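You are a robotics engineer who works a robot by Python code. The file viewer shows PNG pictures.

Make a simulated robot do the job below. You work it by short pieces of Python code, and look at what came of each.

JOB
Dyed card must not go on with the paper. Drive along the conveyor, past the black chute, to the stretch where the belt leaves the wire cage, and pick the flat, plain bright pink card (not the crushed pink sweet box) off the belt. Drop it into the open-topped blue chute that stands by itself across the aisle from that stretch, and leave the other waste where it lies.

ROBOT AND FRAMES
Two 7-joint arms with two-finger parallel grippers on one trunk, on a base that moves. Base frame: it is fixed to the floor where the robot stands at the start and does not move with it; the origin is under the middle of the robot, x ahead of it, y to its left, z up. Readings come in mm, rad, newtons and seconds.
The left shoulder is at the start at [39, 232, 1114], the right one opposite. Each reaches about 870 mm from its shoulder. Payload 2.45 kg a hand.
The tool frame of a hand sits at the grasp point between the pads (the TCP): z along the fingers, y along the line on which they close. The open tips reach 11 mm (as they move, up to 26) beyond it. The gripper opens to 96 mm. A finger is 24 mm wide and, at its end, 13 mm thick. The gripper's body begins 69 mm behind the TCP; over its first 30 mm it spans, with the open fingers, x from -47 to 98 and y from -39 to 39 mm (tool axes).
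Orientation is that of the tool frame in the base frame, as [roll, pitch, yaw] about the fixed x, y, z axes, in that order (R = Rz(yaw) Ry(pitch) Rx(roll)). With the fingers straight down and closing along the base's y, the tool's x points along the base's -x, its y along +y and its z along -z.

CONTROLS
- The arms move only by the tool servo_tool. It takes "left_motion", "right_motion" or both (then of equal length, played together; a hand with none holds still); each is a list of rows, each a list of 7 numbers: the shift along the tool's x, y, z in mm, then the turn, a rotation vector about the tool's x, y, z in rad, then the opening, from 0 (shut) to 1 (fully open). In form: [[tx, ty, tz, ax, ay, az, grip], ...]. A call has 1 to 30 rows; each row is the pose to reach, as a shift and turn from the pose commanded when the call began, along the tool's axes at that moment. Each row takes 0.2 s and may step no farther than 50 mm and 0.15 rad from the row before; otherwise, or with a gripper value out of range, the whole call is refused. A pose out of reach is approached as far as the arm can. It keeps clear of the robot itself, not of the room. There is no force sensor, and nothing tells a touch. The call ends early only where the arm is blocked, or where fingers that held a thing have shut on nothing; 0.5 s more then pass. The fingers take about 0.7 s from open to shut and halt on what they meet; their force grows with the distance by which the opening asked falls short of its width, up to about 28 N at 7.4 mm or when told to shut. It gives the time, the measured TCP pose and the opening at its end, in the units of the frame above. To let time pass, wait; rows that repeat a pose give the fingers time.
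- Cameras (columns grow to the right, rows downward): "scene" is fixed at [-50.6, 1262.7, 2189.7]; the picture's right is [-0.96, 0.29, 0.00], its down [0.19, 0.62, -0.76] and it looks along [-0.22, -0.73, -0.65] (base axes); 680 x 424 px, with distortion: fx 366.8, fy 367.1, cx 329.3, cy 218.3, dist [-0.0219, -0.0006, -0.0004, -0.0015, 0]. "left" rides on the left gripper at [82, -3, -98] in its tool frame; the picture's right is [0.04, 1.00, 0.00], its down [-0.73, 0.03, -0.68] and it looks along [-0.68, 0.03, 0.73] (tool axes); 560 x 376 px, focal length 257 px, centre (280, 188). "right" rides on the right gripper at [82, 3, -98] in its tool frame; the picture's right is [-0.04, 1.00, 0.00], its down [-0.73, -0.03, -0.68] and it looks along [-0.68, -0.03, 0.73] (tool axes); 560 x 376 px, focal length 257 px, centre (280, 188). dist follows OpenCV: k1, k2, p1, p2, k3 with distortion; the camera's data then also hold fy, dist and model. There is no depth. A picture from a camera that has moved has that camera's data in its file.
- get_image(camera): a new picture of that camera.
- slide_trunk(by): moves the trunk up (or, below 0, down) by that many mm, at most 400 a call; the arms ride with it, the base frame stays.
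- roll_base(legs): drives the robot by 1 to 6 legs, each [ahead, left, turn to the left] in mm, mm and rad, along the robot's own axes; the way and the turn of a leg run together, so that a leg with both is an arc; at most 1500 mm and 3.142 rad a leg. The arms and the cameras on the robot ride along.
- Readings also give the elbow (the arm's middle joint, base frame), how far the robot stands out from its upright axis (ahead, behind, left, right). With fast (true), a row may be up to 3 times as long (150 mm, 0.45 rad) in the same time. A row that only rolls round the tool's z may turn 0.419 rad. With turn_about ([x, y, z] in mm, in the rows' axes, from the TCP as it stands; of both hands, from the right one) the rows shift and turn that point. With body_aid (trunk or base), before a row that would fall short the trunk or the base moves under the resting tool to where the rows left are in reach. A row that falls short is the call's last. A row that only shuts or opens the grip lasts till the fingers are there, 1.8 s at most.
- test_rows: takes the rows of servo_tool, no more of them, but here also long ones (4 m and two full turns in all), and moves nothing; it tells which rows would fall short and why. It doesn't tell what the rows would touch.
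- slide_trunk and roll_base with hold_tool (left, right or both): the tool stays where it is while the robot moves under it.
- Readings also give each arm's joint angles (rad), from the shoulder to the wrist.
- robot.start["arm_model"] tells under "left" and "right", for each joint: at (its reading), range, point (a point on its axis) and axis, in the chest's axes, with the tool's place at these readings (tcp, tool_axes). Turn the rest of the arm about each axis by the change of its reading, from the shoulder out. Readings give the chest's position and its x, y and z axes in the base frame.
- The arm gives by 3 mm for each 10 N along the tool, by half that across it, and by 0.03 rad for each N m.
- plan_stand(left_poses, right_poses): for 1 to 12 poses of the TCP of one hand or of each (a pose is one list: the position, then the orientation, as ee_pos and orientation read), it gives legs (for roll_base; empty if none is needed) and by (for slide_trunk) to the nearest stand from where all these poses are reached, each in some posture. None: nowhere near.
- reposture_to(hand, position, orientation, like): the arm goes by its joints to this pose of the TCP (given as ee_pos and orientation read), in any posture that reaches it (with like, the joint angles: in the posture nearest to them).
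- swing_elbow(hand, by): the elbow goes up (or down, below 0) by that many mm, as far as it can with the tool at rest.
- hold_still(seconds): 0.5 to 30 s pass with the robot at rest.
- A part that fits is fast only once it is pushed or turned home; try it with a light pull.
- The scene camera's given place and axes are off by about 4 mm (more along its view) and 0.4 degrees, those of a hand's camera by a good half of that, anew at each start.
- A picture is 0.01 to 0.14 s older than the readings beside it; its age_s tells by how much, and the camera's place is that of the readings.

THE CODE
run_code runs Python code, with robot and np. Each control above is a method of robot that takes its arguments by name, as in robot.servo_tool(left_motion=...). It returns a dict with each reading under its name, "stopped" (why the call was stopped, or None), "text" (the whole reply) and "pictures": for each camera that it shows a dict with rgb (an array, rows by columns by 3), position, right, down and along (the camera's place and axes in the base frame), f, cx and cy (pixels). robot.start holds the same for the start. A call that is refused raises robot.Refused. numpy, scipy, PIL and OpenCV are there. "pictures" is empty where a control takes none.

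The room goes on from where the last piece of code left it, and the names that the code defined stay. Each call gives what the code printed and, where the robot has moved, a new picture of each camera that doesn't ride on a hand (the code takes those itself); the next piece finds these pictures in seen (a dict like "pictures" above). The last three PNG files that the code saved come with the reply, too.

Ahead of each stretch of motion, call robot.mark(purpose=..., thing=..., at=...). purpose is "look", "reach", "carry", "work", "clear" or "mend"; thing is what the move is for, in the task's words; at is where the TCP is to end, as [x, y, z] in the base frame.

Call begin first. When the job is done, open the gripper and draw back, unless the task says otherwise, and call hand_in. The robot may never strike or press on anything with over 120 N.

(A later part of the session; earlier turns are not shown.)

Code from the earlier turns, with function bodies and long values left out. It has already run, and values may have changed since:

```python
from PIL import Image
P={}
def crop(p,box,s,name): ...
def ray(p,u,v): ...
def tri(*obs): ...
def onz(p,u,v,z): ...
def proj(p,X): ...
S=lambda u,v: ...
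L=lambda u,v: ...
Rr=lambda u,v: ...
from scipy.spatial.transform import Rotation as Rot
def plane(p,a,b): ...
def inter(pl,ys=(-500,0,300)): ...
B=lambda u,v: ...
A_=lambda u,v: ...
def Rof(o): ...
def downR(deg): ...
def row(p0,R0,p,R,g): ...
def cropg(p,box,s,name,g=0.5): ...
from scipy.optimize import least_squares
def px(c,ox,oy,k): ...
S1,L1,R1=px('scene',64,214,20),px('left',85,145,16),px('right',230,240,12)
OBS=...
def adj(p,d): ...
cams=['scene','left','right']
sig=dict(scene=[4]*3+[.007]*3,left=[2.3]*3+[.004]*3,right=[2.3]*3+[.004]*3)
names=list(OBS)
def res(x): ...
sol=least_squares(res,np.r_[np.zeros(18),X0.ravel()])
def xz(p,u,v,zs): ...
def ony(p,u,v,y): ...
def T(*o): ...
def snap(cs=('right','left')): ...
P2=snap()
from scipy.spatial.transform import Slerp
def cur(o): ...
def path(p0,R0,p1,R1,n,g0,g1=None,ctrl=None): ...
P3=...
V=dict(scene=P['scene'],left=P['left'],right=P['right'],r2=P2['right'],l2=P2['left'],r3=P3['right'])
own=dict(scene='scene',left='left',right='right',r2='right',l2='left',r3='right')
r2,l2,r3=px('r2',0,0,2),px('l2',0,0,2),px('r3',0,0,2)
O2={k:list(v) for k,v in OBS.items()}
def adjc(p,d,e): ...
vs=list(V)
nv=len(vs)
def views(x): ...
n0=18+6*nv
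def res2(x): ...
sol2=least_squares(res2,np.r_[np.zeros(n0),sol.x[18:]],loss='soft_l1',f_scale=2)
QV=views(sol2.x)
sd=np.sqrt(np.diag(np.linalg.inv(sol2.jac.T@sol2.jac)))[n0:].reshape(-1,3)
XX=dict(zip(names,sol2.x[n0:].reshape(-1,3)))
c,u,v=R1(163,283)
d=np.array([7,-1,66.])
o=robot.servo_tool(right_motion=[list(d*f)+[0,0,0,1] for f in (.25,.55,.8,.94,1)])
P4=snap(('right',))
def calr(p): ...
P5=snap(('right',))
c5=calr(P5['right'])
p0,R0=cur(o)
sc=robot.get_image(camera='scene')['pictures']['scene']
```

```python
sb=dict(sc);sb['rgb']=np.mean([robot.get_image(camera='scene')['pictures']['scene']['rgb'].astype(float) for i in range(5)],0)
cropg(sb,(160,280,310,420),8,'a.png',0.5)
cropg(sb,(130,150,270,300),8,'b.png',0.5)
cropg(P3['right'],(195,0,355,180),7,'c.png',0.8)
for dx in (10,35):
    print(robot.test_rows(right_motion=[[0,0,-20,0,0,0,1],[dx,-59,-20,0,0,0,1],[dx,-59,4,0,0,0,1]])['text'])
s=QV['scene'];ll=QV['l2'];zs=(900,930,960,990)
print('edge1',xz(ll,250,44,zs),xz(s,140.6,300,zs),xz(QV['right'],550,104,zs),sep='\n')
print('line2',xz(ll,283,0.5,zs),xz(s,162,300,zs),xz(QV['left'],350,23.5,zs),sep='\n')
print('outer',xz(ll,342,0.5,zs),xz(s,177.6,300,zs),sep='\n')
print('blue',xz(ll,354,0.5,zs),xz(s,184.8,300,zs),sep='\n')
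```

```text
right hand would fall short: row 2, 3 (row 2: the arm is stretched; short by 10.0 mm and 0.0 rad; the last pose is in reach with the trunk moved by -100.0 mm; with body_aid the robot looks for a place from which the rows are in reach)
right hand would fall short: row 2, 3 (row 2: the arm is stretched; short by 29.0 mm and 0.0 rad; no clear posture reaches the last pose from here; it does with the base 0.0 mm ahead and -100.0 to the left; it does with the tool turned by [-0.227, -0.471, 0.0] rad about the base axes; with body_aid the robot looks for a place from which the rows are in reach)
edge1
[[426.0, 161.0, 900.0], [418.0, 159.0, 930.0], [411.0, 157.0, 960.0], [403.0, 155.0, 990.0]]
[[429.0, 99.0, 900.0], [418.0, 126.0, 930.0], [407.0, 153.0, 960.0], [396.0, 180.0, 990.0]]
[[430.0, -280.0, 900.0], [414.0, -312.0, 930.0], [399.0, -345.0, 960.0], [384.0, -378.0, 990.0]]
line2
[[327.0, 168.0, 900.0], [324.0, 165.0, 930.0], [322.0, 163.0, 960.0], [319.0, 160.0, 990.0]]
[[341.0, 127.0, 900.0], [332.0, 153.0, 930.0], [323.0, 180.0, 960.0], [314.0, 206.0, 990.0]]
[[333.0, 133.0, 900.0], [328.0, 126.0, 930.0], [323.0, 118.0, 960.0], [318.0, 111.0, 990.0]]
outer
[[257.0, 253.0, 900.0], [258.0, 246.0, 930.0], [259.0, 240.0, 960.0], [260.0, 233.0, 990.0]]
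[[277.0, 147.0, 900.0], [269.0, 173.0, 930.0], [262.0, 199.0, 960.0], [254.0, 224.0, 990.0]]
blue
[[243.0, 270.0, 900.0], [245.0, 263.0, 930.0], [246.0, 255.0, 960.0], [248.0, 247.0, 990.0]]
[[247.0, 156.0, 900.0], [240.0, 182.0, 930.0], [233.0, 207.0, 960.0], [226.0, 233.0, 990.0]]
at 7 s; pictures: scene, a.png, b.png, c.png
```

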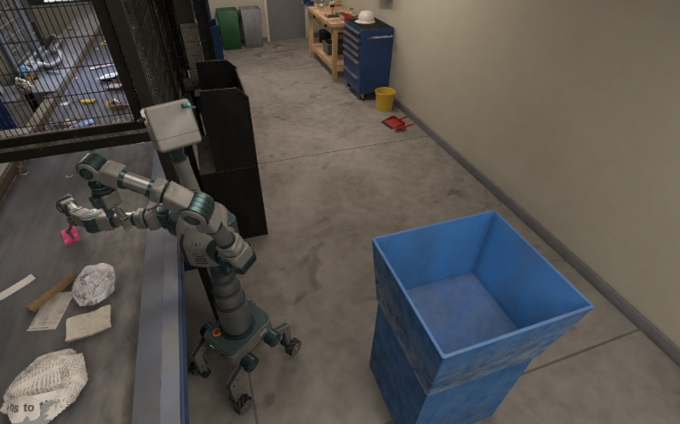

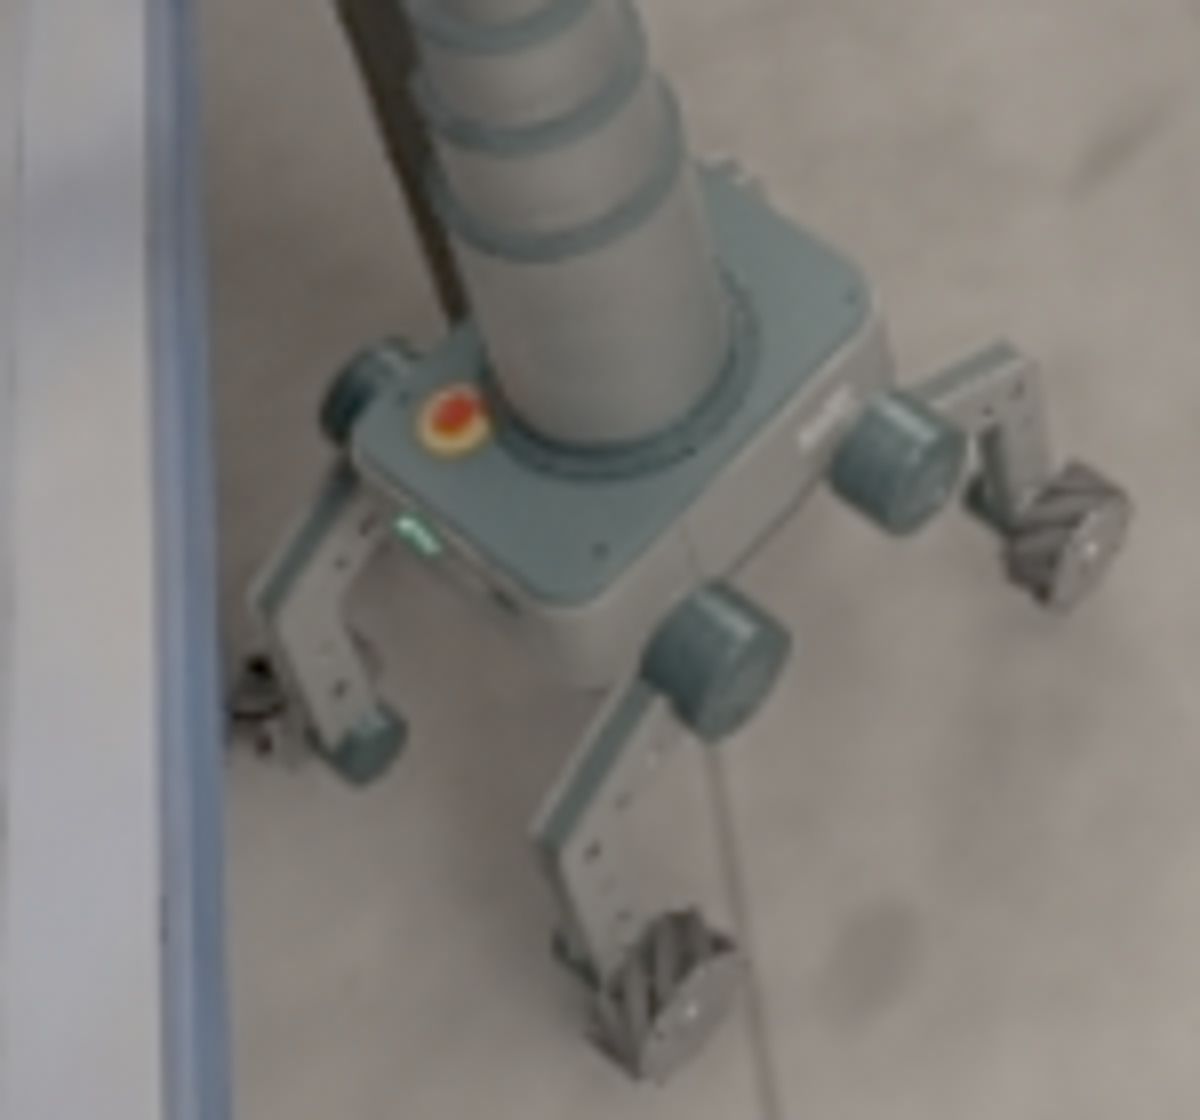

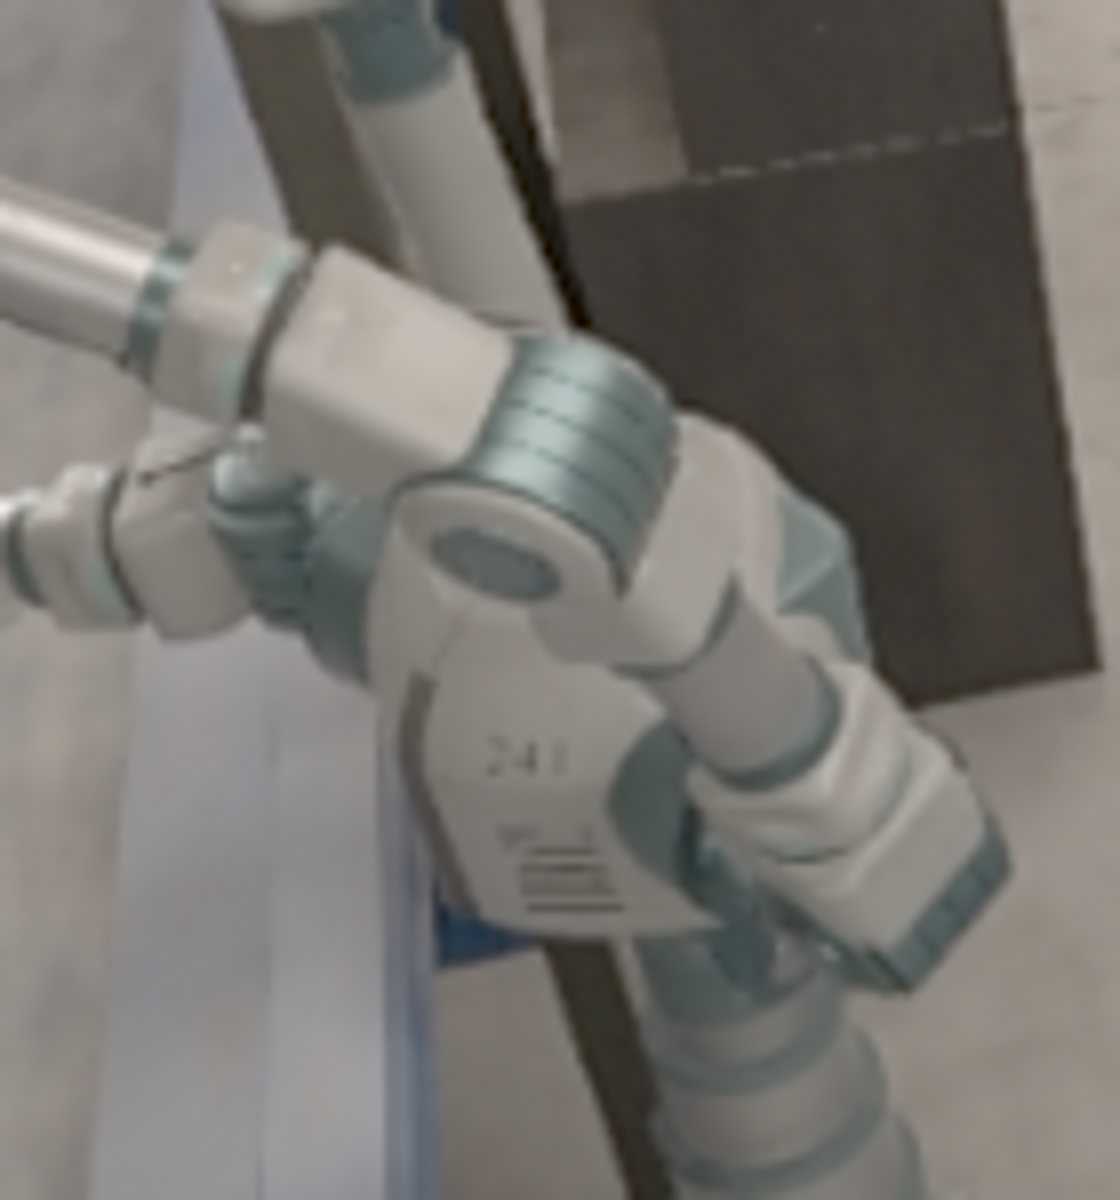

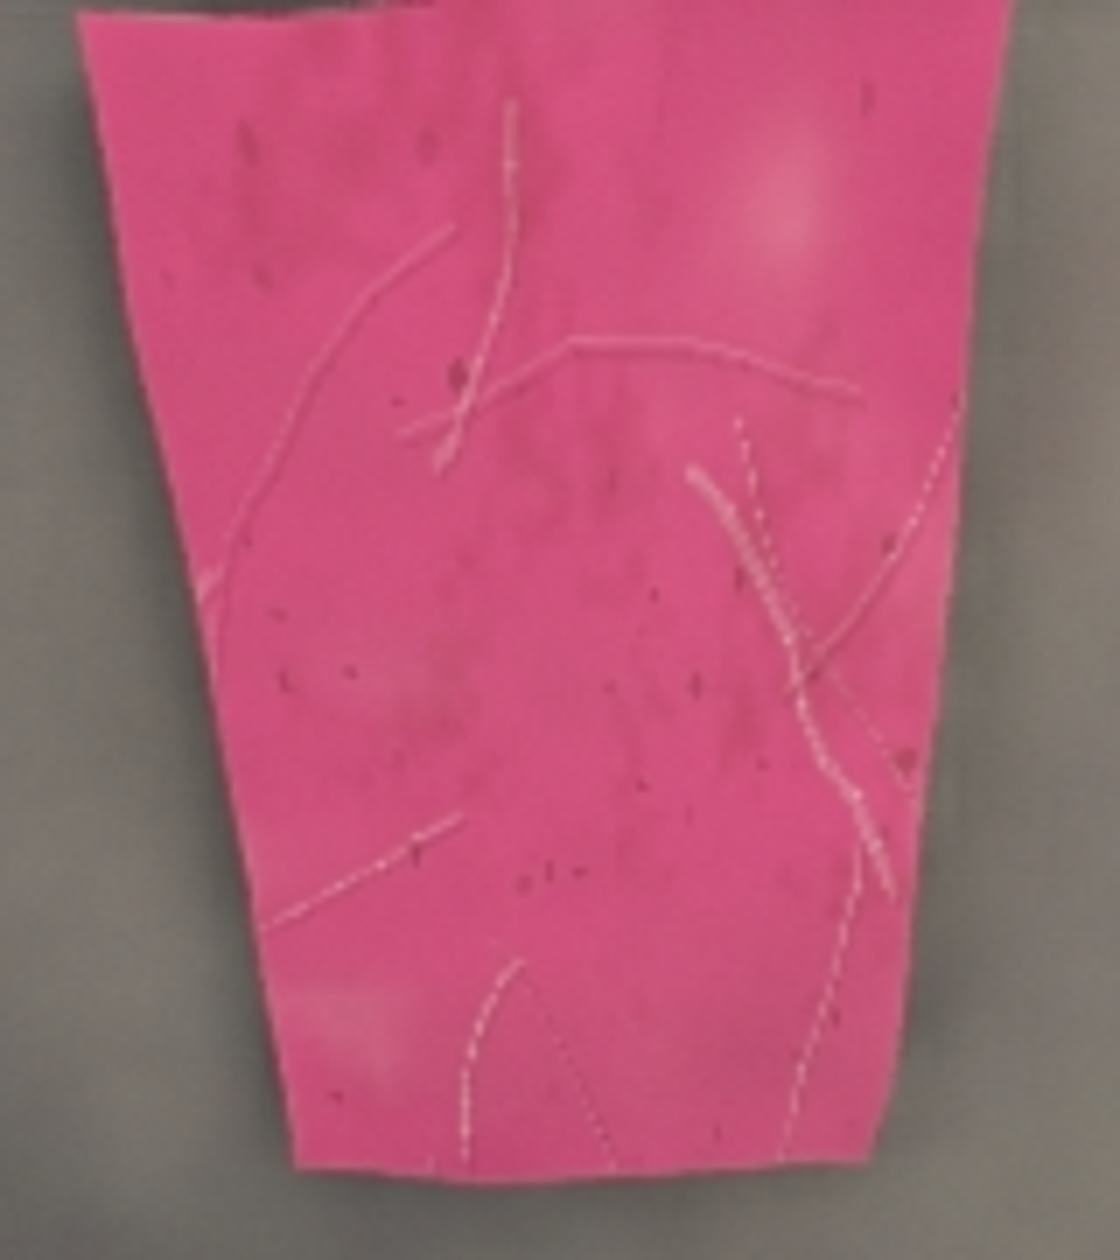

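```python
V['r5']=P5['right'];own['r5']='right';vs=list(V);nv=len(vs);n0=18+6*nv
r5=px('r5',0,0,2);c3=px('r3',195,0,7);c5_=px('r5',0,0,4)
O3={k:list(v) for k,v in O2.items()}
O3['w2']+=[r5(105,605)];O3['w1']+=[r5(17,563)]
O3['C'][-1]=c3(872,1162);O3['D'][-1]=c3(295,1168);O3['A'][-1]=c3(76,13)
M={'C':c5_(945,783),'D':c5_(497,786)}
for i,(a,b) in enumerate([((459,374),(276,100)),((889,543),(755,273)),((906,760),(852,470)),((350,671),(347,392)),((696,686),(647,405)),((417,853),(475,541)),((336,1096),(510,731)),((642,785),(639,490)),((397,401),(241,132)),((578,872),(621,561)),((654,594),(567,321))]):
    O3['f%d'%i]=[c3(*a)];M['f%d'%i]=c5_(*b)
nm=list(O3)
Xi=[XX[n] if n in XX else onz(QV['r3'],*O3[n][0][1:],840) for n in nm]
cen=np.array([777,-514,0.])
mv=lambda X,m:Rot.from_euler('z',m[2]).apply(X-cen)+cen+[m[0],m[1],0]
def res3(x):
    Qv=views(x);e=list(x[:n0]);m=x[-3:]
    for n,Xn in zip(nm,x[n0:-3].reshape(-1,3)):
        for c,u,v in O3[n]: e+=list((proj(Qv[c],Xn)-[u,v])/0.5)
        if n in M: e+=list((proj(Qv['r5'],mv(Xn,m))-M[n][1:])/0.5)
    return np.array(e)
s3=least_squares(res3,np.r_[np.zeros(n0),np.ravel(Xi),70,-16,0],loss='soft_l1',f_scale=2)
print(s3.x[-3:],np.abs(s3.fun[n0:]).max(),s3.x[n0-6:n0].round(2))
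sd=np.sqrt(np.diag(np.linalg.inv(s3.jac.T@s3.jac)))[n0:-3].reshape(-1,3)
for n,X,d in zip(nm,s3.x[n0:-3].reshape(-1,3),sd):
    if n in M or n in 'AB': X=mv(X,s3.x[-3:])
    print(n,X.round(1),d[2].round(1),R0.inv().apply(X-p0).round(1))
for a in (.22,.28):
    print(robot.test_rows(right_motion=[[0,0,-20,0,0.05,0,1],[32,-60,-20,0,a,0,1],[32,-60,4,0,a,0,1]])['text'])
```

```text
[ 7.05604453e+01 -1.31247093e+01  2.28743209e-03] 4.498233667503882 [-0.09  0.24  1.22  1.07 -0.85  0.4 ]
A [ 900.4 -573.5  848.4] 2.8 [ 93.2 -94.5   5.8]
B [ 837.  -598.6  851.9] 2.9 [ 95.2 -26.4   1.8]
C [ 793.5 -482.   835.4] 2.4 [-29.4 -25.3  17.9]
D [ 862.2 -458.2  834.7] 2.4 [-28.3 -97.9  19.2]
n1 [912.7  62.6 829.5] 2.6 [-500.5 -323.3   24.7]
n2 [796.9  86.1 827.1] 3.7 [-562.1 -222.5   26.1]
w1 [ 983.8 -291.9  830.8] 2.5 [-143. -269.   24.]
w2 [ 953.8 -251.4  830.6] 2.6 [-191.3 -254.6   23.9]
b1 [577.8  31.4 845.3] 2.5 [-585.5    1.9    6.1]
b2 [564.2 151.3 835.6] 3.7 [-702.9  -26.2   15.7]
b3 [732.6 177.1 850. ] 3.4 [-669.6 -193.3    2.6]
b4 [754.6  55.2 841.3] 3.8 [-547.4 -172.3   11.6]
k1 [ 790.9 -217.1  838.2] 2.5 [-279.2 -113.3   15. ]
k2 [914.2 -26.9 881.6] 2.5 [-415.6 -294.5  -27.4]
f0 [ 866.5 -557.9  847.1] 2.5 [ 67.  -67.9   6.8]
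f1 [ 825.4 -555.7  846.3] 2.6 [ 50.9 -30.    7.3]
f2 [ 814.  -535.5  842.6] 2.6 [ 28.  -26.2  10.8]
f3 [ 869.7 -526.1  840. ] 2.5 [ 38.2 -81.8  13.9]
f4 [ 836.8 -536.   842.1] 2.6 [ 36.3 -47.5  11.6]
f5 [ 858.7 -508.5  838.7] 2.5 [ 17.9 -77.4  15.2]
f6 [ 859.8 -469.8  833.2] 2.6 [-18.1 -91.7  20.6]
f7 [ 838.3 -523.7  840.4] 2.6 [ 25.2 -53.   13.3]
f8 [ 871.  -553.6  845.6] 2.5 [ 64.5 -73.7   8.3]
f9 [ 841.3 -510.9  838.1] 2.6 [ 14.2 -60.2  15.6]
f10 [ 844.  -544.1  844.2] 2.6 [ 46.3 -51.5   9.5]
every row is in reach
every row is in reach
at 7 s; pictures: scene
```

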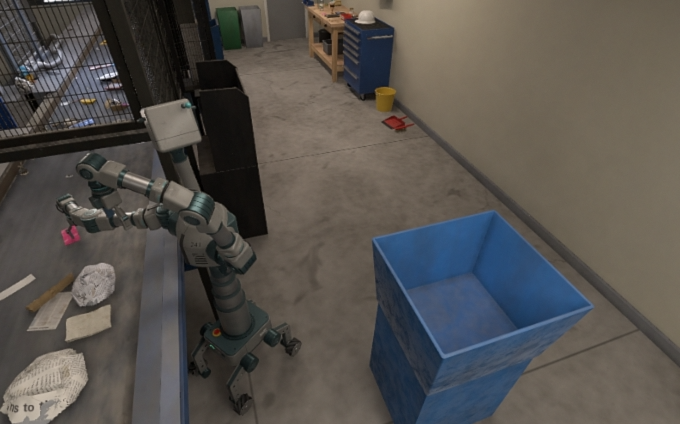

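```python
robot.mark(purpose='mend',thing='flat bright pink card',at=(p0+R0.apply([31,-61,3])).round().tolist())
rows=[[0,-2,-12,0,.03,0,1],[6,-15,-22,0,.11,0,1],[17,-36,-26,0,.19,0,1],[27,-55,-22,0,.24,0,1],[31,-61,-12,0,.25,0,1],[31,-61,-2,0,.25,0,1],[31,-61,3,0,.25,0,1]]
o=robot.servo_tool(right_motion=rows);print(o['text'])
P6=snap(('right',))
```

```text
time: 10.0
left_ee_pos: [340.9, 168.9, 1393.3]
left_orientation: [3.14, -0.001, -2.499]
left_opening: 96.0
left_joint angles: [2.943, 0.052, -2.002, 1.038, -0.314, 2.004, -2.155]
left_elbow: [68.0, 252.1, 1441.3]
right_ee_pos: [848.5, -526.1, 849.2]
right_orientation: [-3.142, -0.249, -1.224]
right_opening: 96.1
right_joint angles: [1.511, 0.827, 1.667, 0.609, 1.539, 1.267, 0.44]
right_elbow: [584.7, -270.0, 1083.0]
right joints allow a turn about the tool's z of: [2.443, -3.316]
trunk travel left (down, up): [-282.0, 284.0]
robot x, y, heading: [83.8, -8.7, 0.638]
stands out: [376.0, 309.0, 298.0, 944.0]
chest position: [104.9, -2.5, 1114.5]
chest axes: [[0.7983, 0.5949, -0.0936], [-0.5972, 0.802, 0.0038], [0.0773, 0.0529, 0.9956]]
at 10 s; pictures: scene, right.png
```

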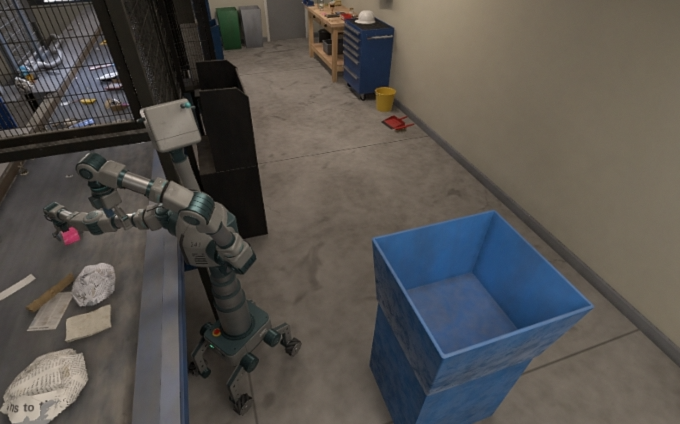

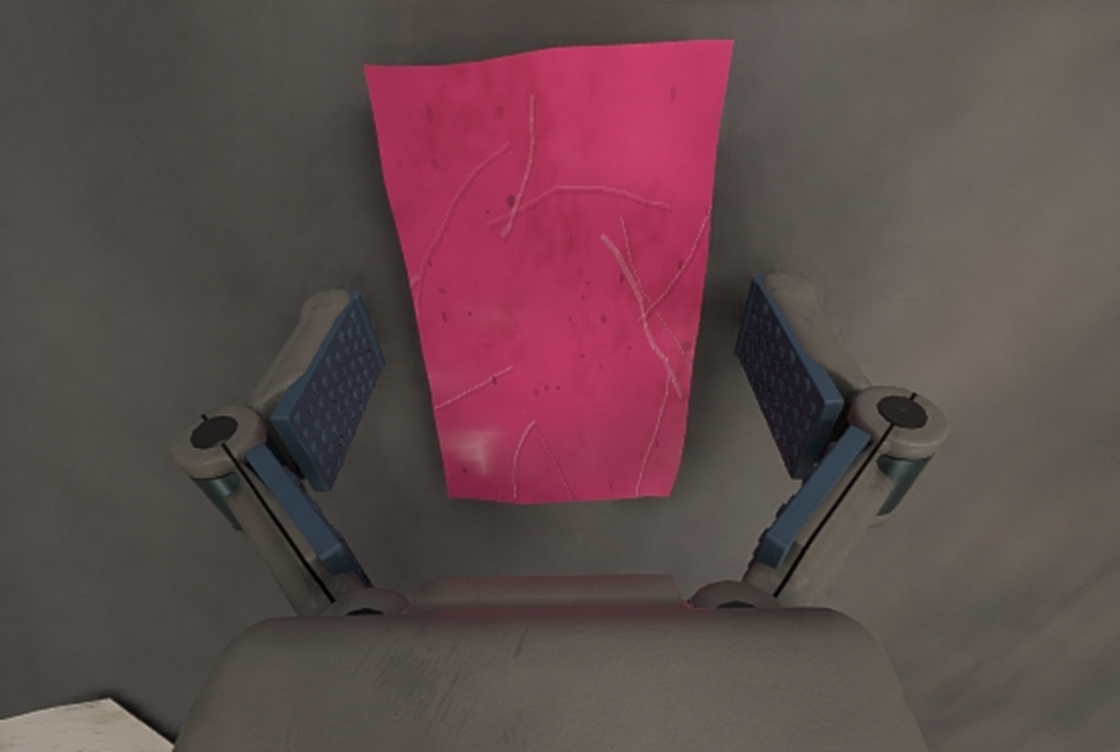

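```python
robot.mark(purpose='reach',thing='flat bright pink card',at=[848,-526,850])
G=0.66
o=robot.servo_tool(right_motion=[[0,0,0,0,0,0,G]]);print(o['stopped'],o['right_ee_pos'],o['right_orientation'],o['right_opening'])
P7=snap(('right',))
```

```text
None [843.9, -526.6, 852.4] [-3.142, -0.247, -1.224] 71.1
at 11 s; pictures: scene, right.png
```

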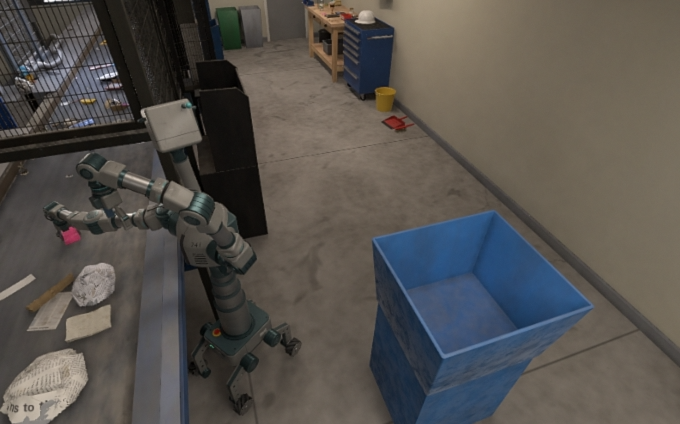

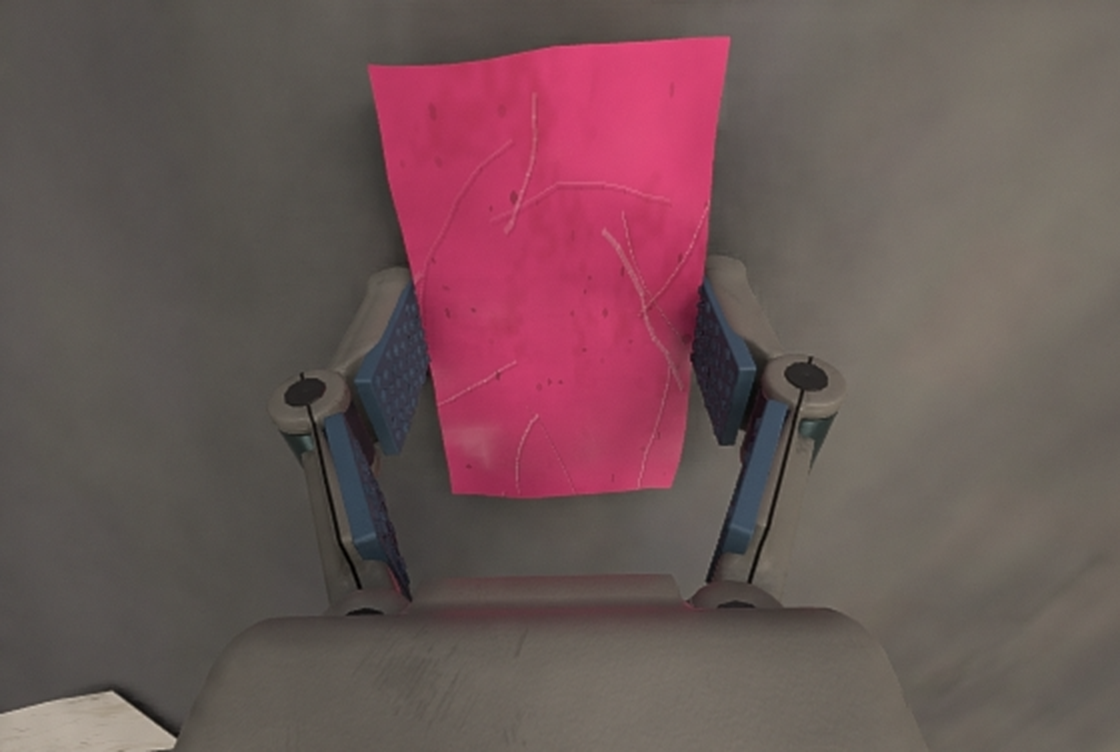

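```python
s=views(s3.x)['scene']
f1,f2=onz(s,*A_(99,880),0),onz(s,*A_(710,1130),0);print('foot',f1,f2,(f1+f2)/2)
for z in (1040,1070,1100):
    c=np.array([onz(s,*A_(*q),z)[:2] for q in [(112,243),(722,99),(1222,582),(470,842)]]);print(z,c.round().tolist(),c.mean(0))
from scipy.interpolate import PchipInterpolator
p0,R0=cur(o)
R1=Rot.from_euler('z',35,degrees=True)*R0
W=np.array([p0,[842,-522,890],[832,-470,965],[820,-350,1030],[815,-220,1095],[812,-150,1175]])
dd=np.r_[0,np.cumsum(np.linalg.norm(np.diff(W,axis=0),axis=1))];sp=PchipInterpolator(dd/dd[-1],W)
sl=Slerp([0,1],Rot.concatenate([R0,R1]));n=16;rows=[]
for i in range(1,n+1):
    u=i/n;t=min(1,.4*u+.6*(3*u*u-2*u**3));rows.append(row(p0,R0,sp(t),sl(max(0,(t-.08)/.92)),G))
t=robot.test_rows(right_motion=rows);print(t['text'])
if 'every row' in t['text']:
    robot.mark(purpose='carry',thing='flat bright pink card',at=[812,-150,1175])
    o=robot.servo_tool(right_motion=rows);print(o['text'])
    P8=snap()
```

```text
foot [-638.   253.9    0. ] [-1187.5   746.5     0. ] [-912.75  500.2     0.  ]
1040 [[-601.0, 173.0], [-1263.0, 165.0], [-1268.0, 777.0], [-607.0, 784.0]] [-934.7  474.8]
1070 [[-586.0, 202.0], [-1232.0, 194.0], [-1236.0, 790.0], [-592.0, 796.0]] [-911.675  495.375]
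1100 [[-572.0, 230.0], [-1200.0, 222.0], [-1204.0, 802.0], [-578.0, 809.0]] [-888.6  515.9]
every row is in reach
time: 14.9
left_ee_pos: [341.2, 169.4, 1391.5]
left_orientation: [3.14, -0.001, -2.499]
left_opening: 96.0
left_joint angles: [2.944, 0.044, -2.0, 1.03, -0.312, 2.007, -2.152]
left_elbow: [74.0, 254.5, 1439.8]
right_ee_pos: [811.1, -147.2, 1170.9]
right_orientation: [3.138, -0.249, -0.611]
right_opening: 71.1
right_joint angles: [2.011, -0.091, 1.272, 1.227, 1.33, 1.733, 0.009]
right_elbow: [512.8, 16.8, 1240.8]
right joints allow a turn about the tool's z of: [2.967, -3.142]
trunk travel left (down, up): [-282.0, 284.0]
robot x, y, heading: [83.8, -8.6, 0.638]
stands out: [555.0, 307.0, 299.0, 621.0]
chest position: [103.9, -0.1, 1115.0]
chest axes: [[0.7983, 0.5947, -0.0946], [-0.5973, 0.802, 0.0016], [0.0768, 0.0552, 0.9955]]
at 15 s; pictures: scene, right.png, left.png
```

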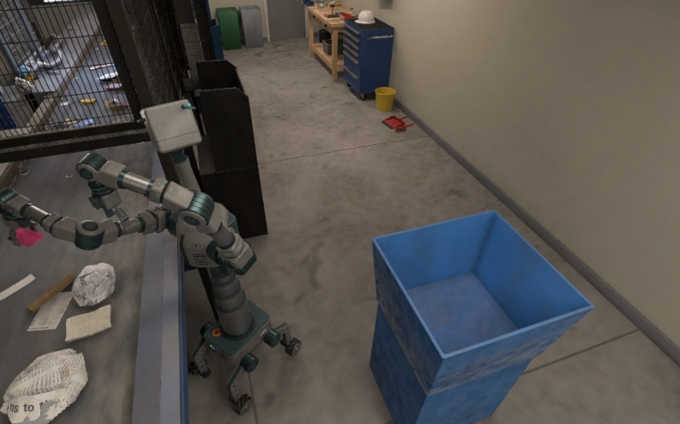

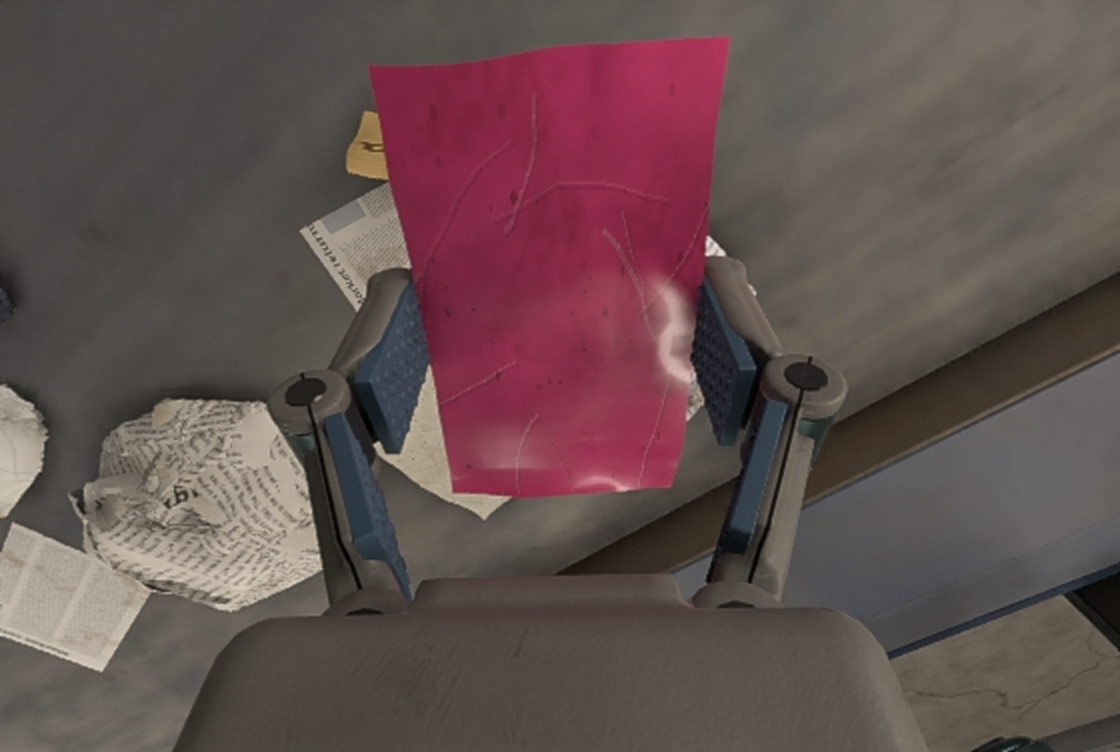

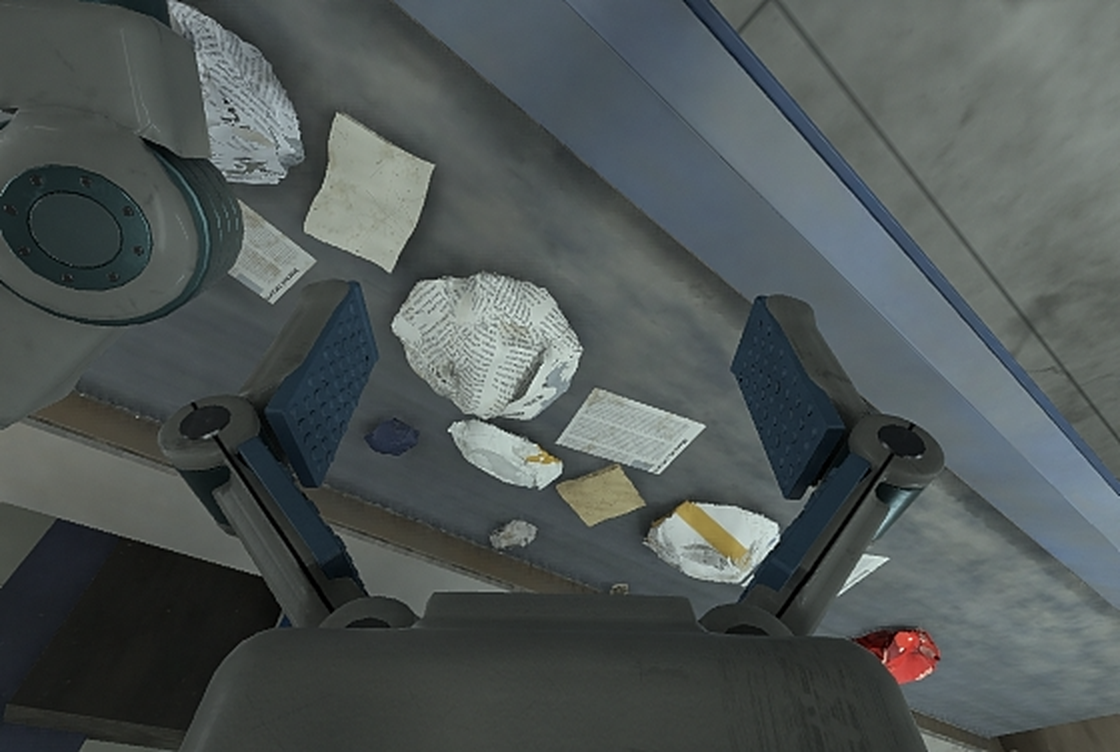

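```python
def leg(a,b):
    th=b[2]-a[2];c,sn=np.cos(a[2]),np.sin(a[2]);d=np.array([[c,sn],[-sn,c]])@(np.array(b[:2])-a[:2])
    Vm=np.array([[np.sin(th),-(1-np.cos(th))],[1-np.cos(th),np.sin(th)]])/th
    return list(map(float,np.linalg.solve(Vm,d)))+[float(th)]
a=np.array(o['robot x, y, heading']);b=np.array([-175,140,1.05])
legs=[leg(a,b),[0,0,3.52-1.05]];print(legs)
robot.mark(purpose='carry',thing='flat bright pink card',at=[-841,463,1171])
o=robot.roll_base(legs=legs);print(o['text'])
P9=snap()
```

```text
[[-61.3503142508879, 294.22113835047315, 0.41200000000000003], [0, 0, 2.4699999999999998]]
time: 22.6
left_ee_pos: [-472.8, 33.2, 1392.8]
left_orientation: [-3.14, -0.002, 0.367]
left_opening: 96.0
left_joint angles: [2.943, 0.044, -2.0, 1.03, -0.312, 2.007, -2.152]
left_elbow: [-238.2, -118.1, 1439.7]
right_ee_pos: [-839.3, 466.4, 1170.1]
right_orientation: [-3.14, -0.249, 2.258]
right_opening: 71.1
right_joint angles: [2.011, -0.089, 1.274, 1.227, 1.332, 1.731, 0.009]
right_elbow: [-593.9, 226.9, 1242.3]
trunk travel left (down, up): [-283.0, 284.0]
robot x, y, heading: [-177.3, 139.0, -2.779]
stands out: [555.0, 312.0, 299.0, 621.0]
chest position: [-199.8, 131.3, 1114.6]
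chest axes: [[-0.9301, -0.3548, -0.0947], [0.3563, -0.9344, 0.0013], [-0.0889, -0.0326, 0.9955]]
at 23 s; pictures: scene, right.png, left.png
```

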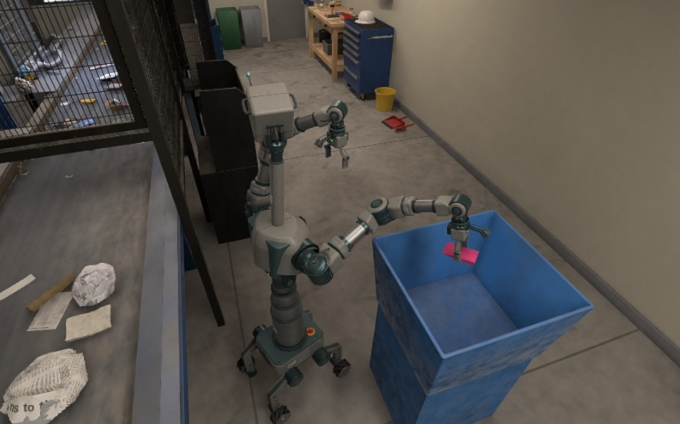

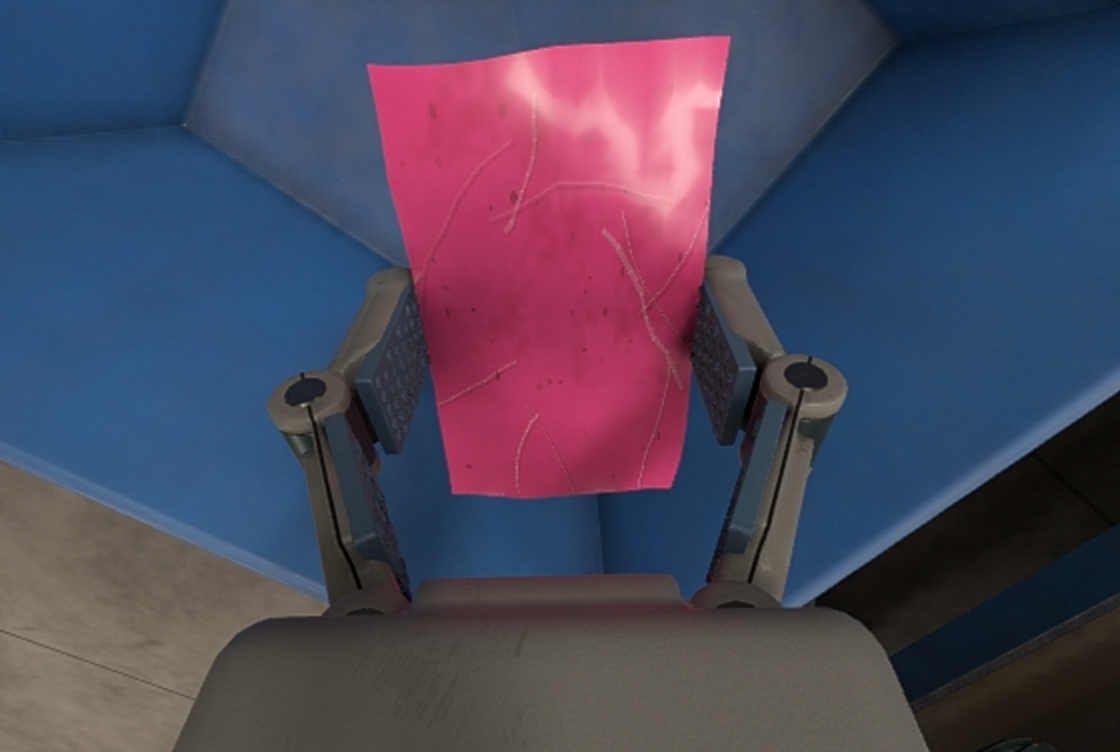

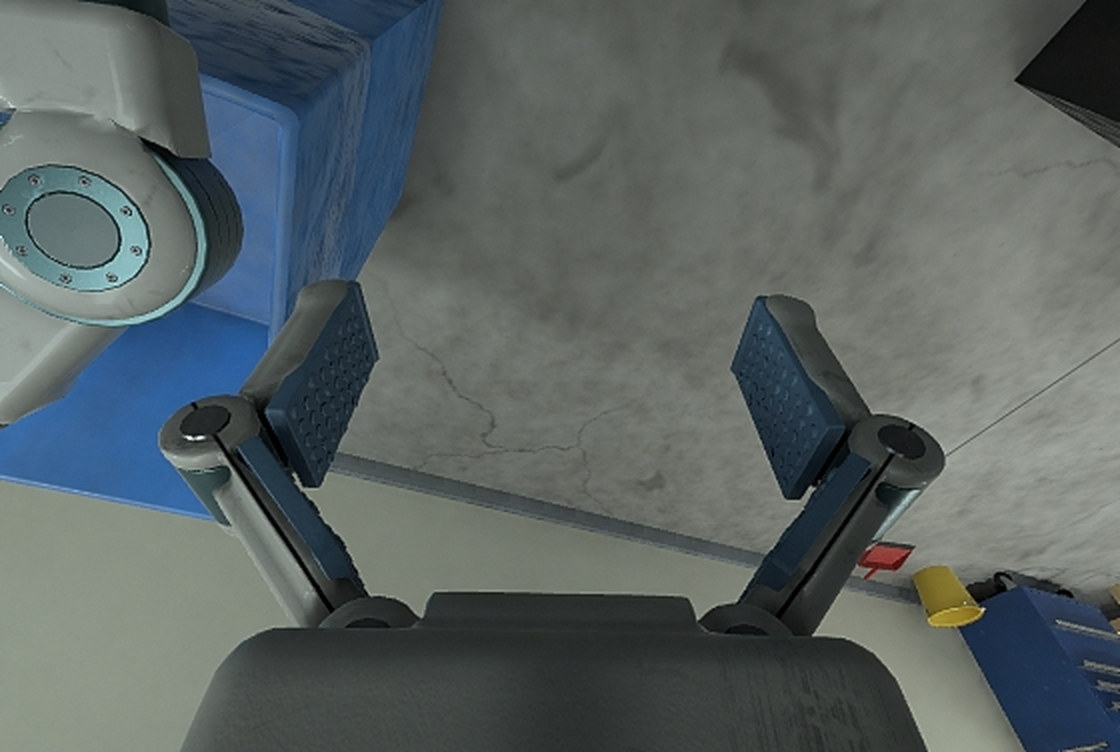

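```python
p0,R0=cur(o)
robot.mark(purpose='carry',thing='flat bright pink card',at=[-865,480,1105])
o=robot.servo_tool(right_motion=path(p0,R0,[-865,480,1105],R0,4,G));print(o['stopped'],o['right_ee_pos'],o['right_opening'],o['right_elbow'])
if o['stopped'] is None:
    robot.mark(purpose='clear',thing='flat bright pink card',at=[-865,480,1105])
    o=robot.servo_tool(right_motion=[[0,0,0,0,0,0,1]]);print(o['stopped'],o['right_ee_pos'],o['right_opening'])
P10=snap(('right',))
```

```text
None [-865.1, 482.8, 1105.0] 71.1 [-608.3, 233.6, 1208.5]
None [-865.5, 483.0, 1105.0] 95.5
at 25 s; pictures: scene, right.png
```

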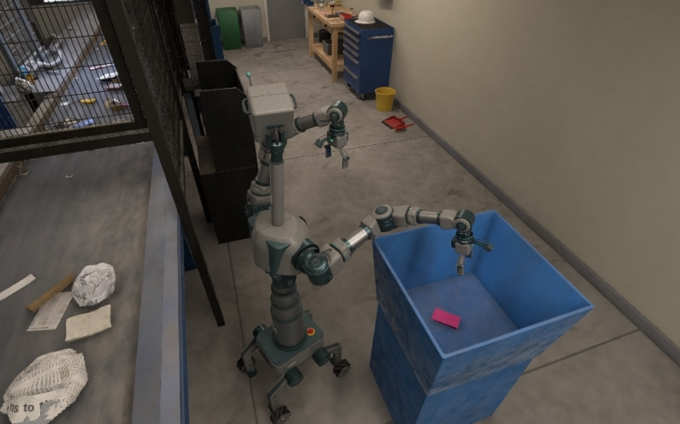

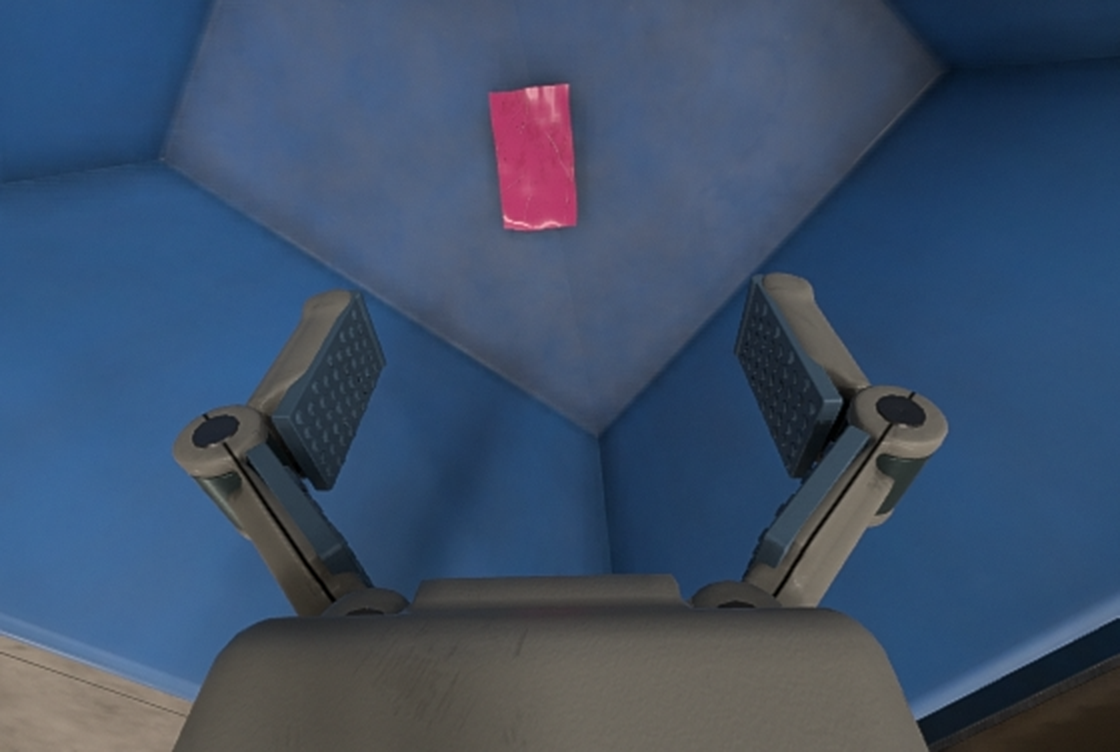

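```python
p0,R0=cur(o)
rows=path(p0,R0,[-760,490,1215],R0,6,1)
t=robot.test_rows(right_motion=rows);print(t['text'])
if 'every row' in t['text']:
    robot.mark(purpose='clear',thing='blue chute',at=[-760,490,1215])
    o=robot.servo_tool(right_motion=rows);print(o['stopped'],o['right_ee_pos'],o['right_opening'])
e=robot.get_image(camera='scene')['pictures']['scene']['rgb']
Image.fromarray(np.hstack([P['scene']['rgb'][140:,:180],e[140:,:180]])).resize((1080,852),Image.LANCZOS).save('a.png')
```

```text
every row is in reach
None [-758.8, 489.4, 1215.4] 95.5
at 27 s; pictures: scene, a.png
```

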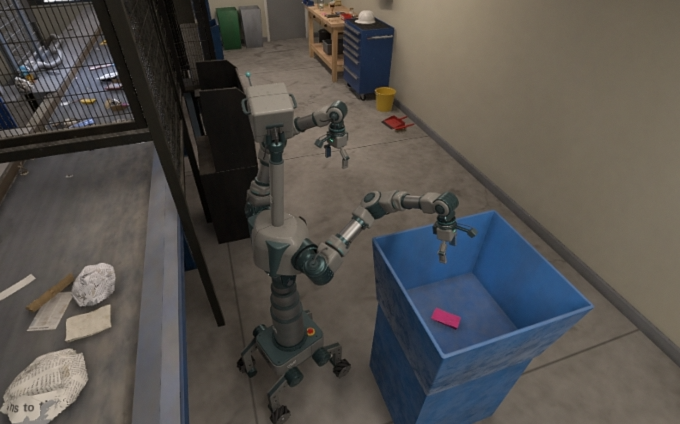

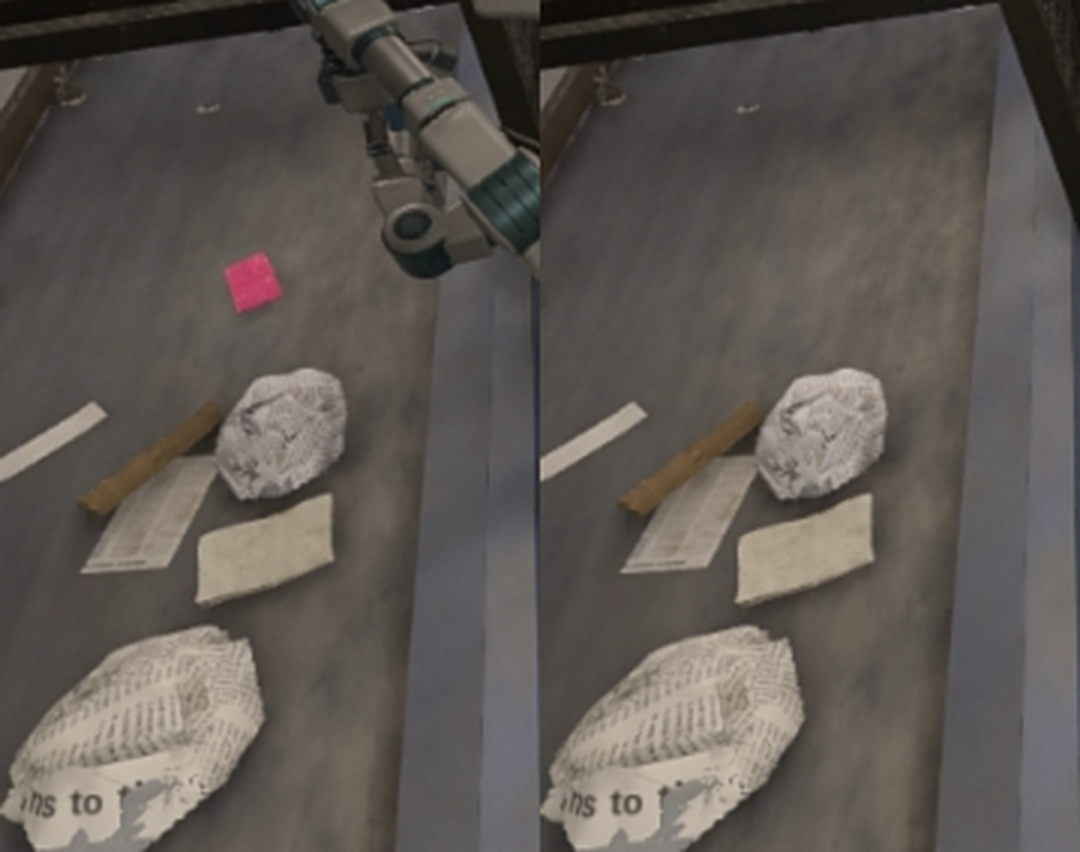

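Request:
hand_in()

```text
Handed in.
```

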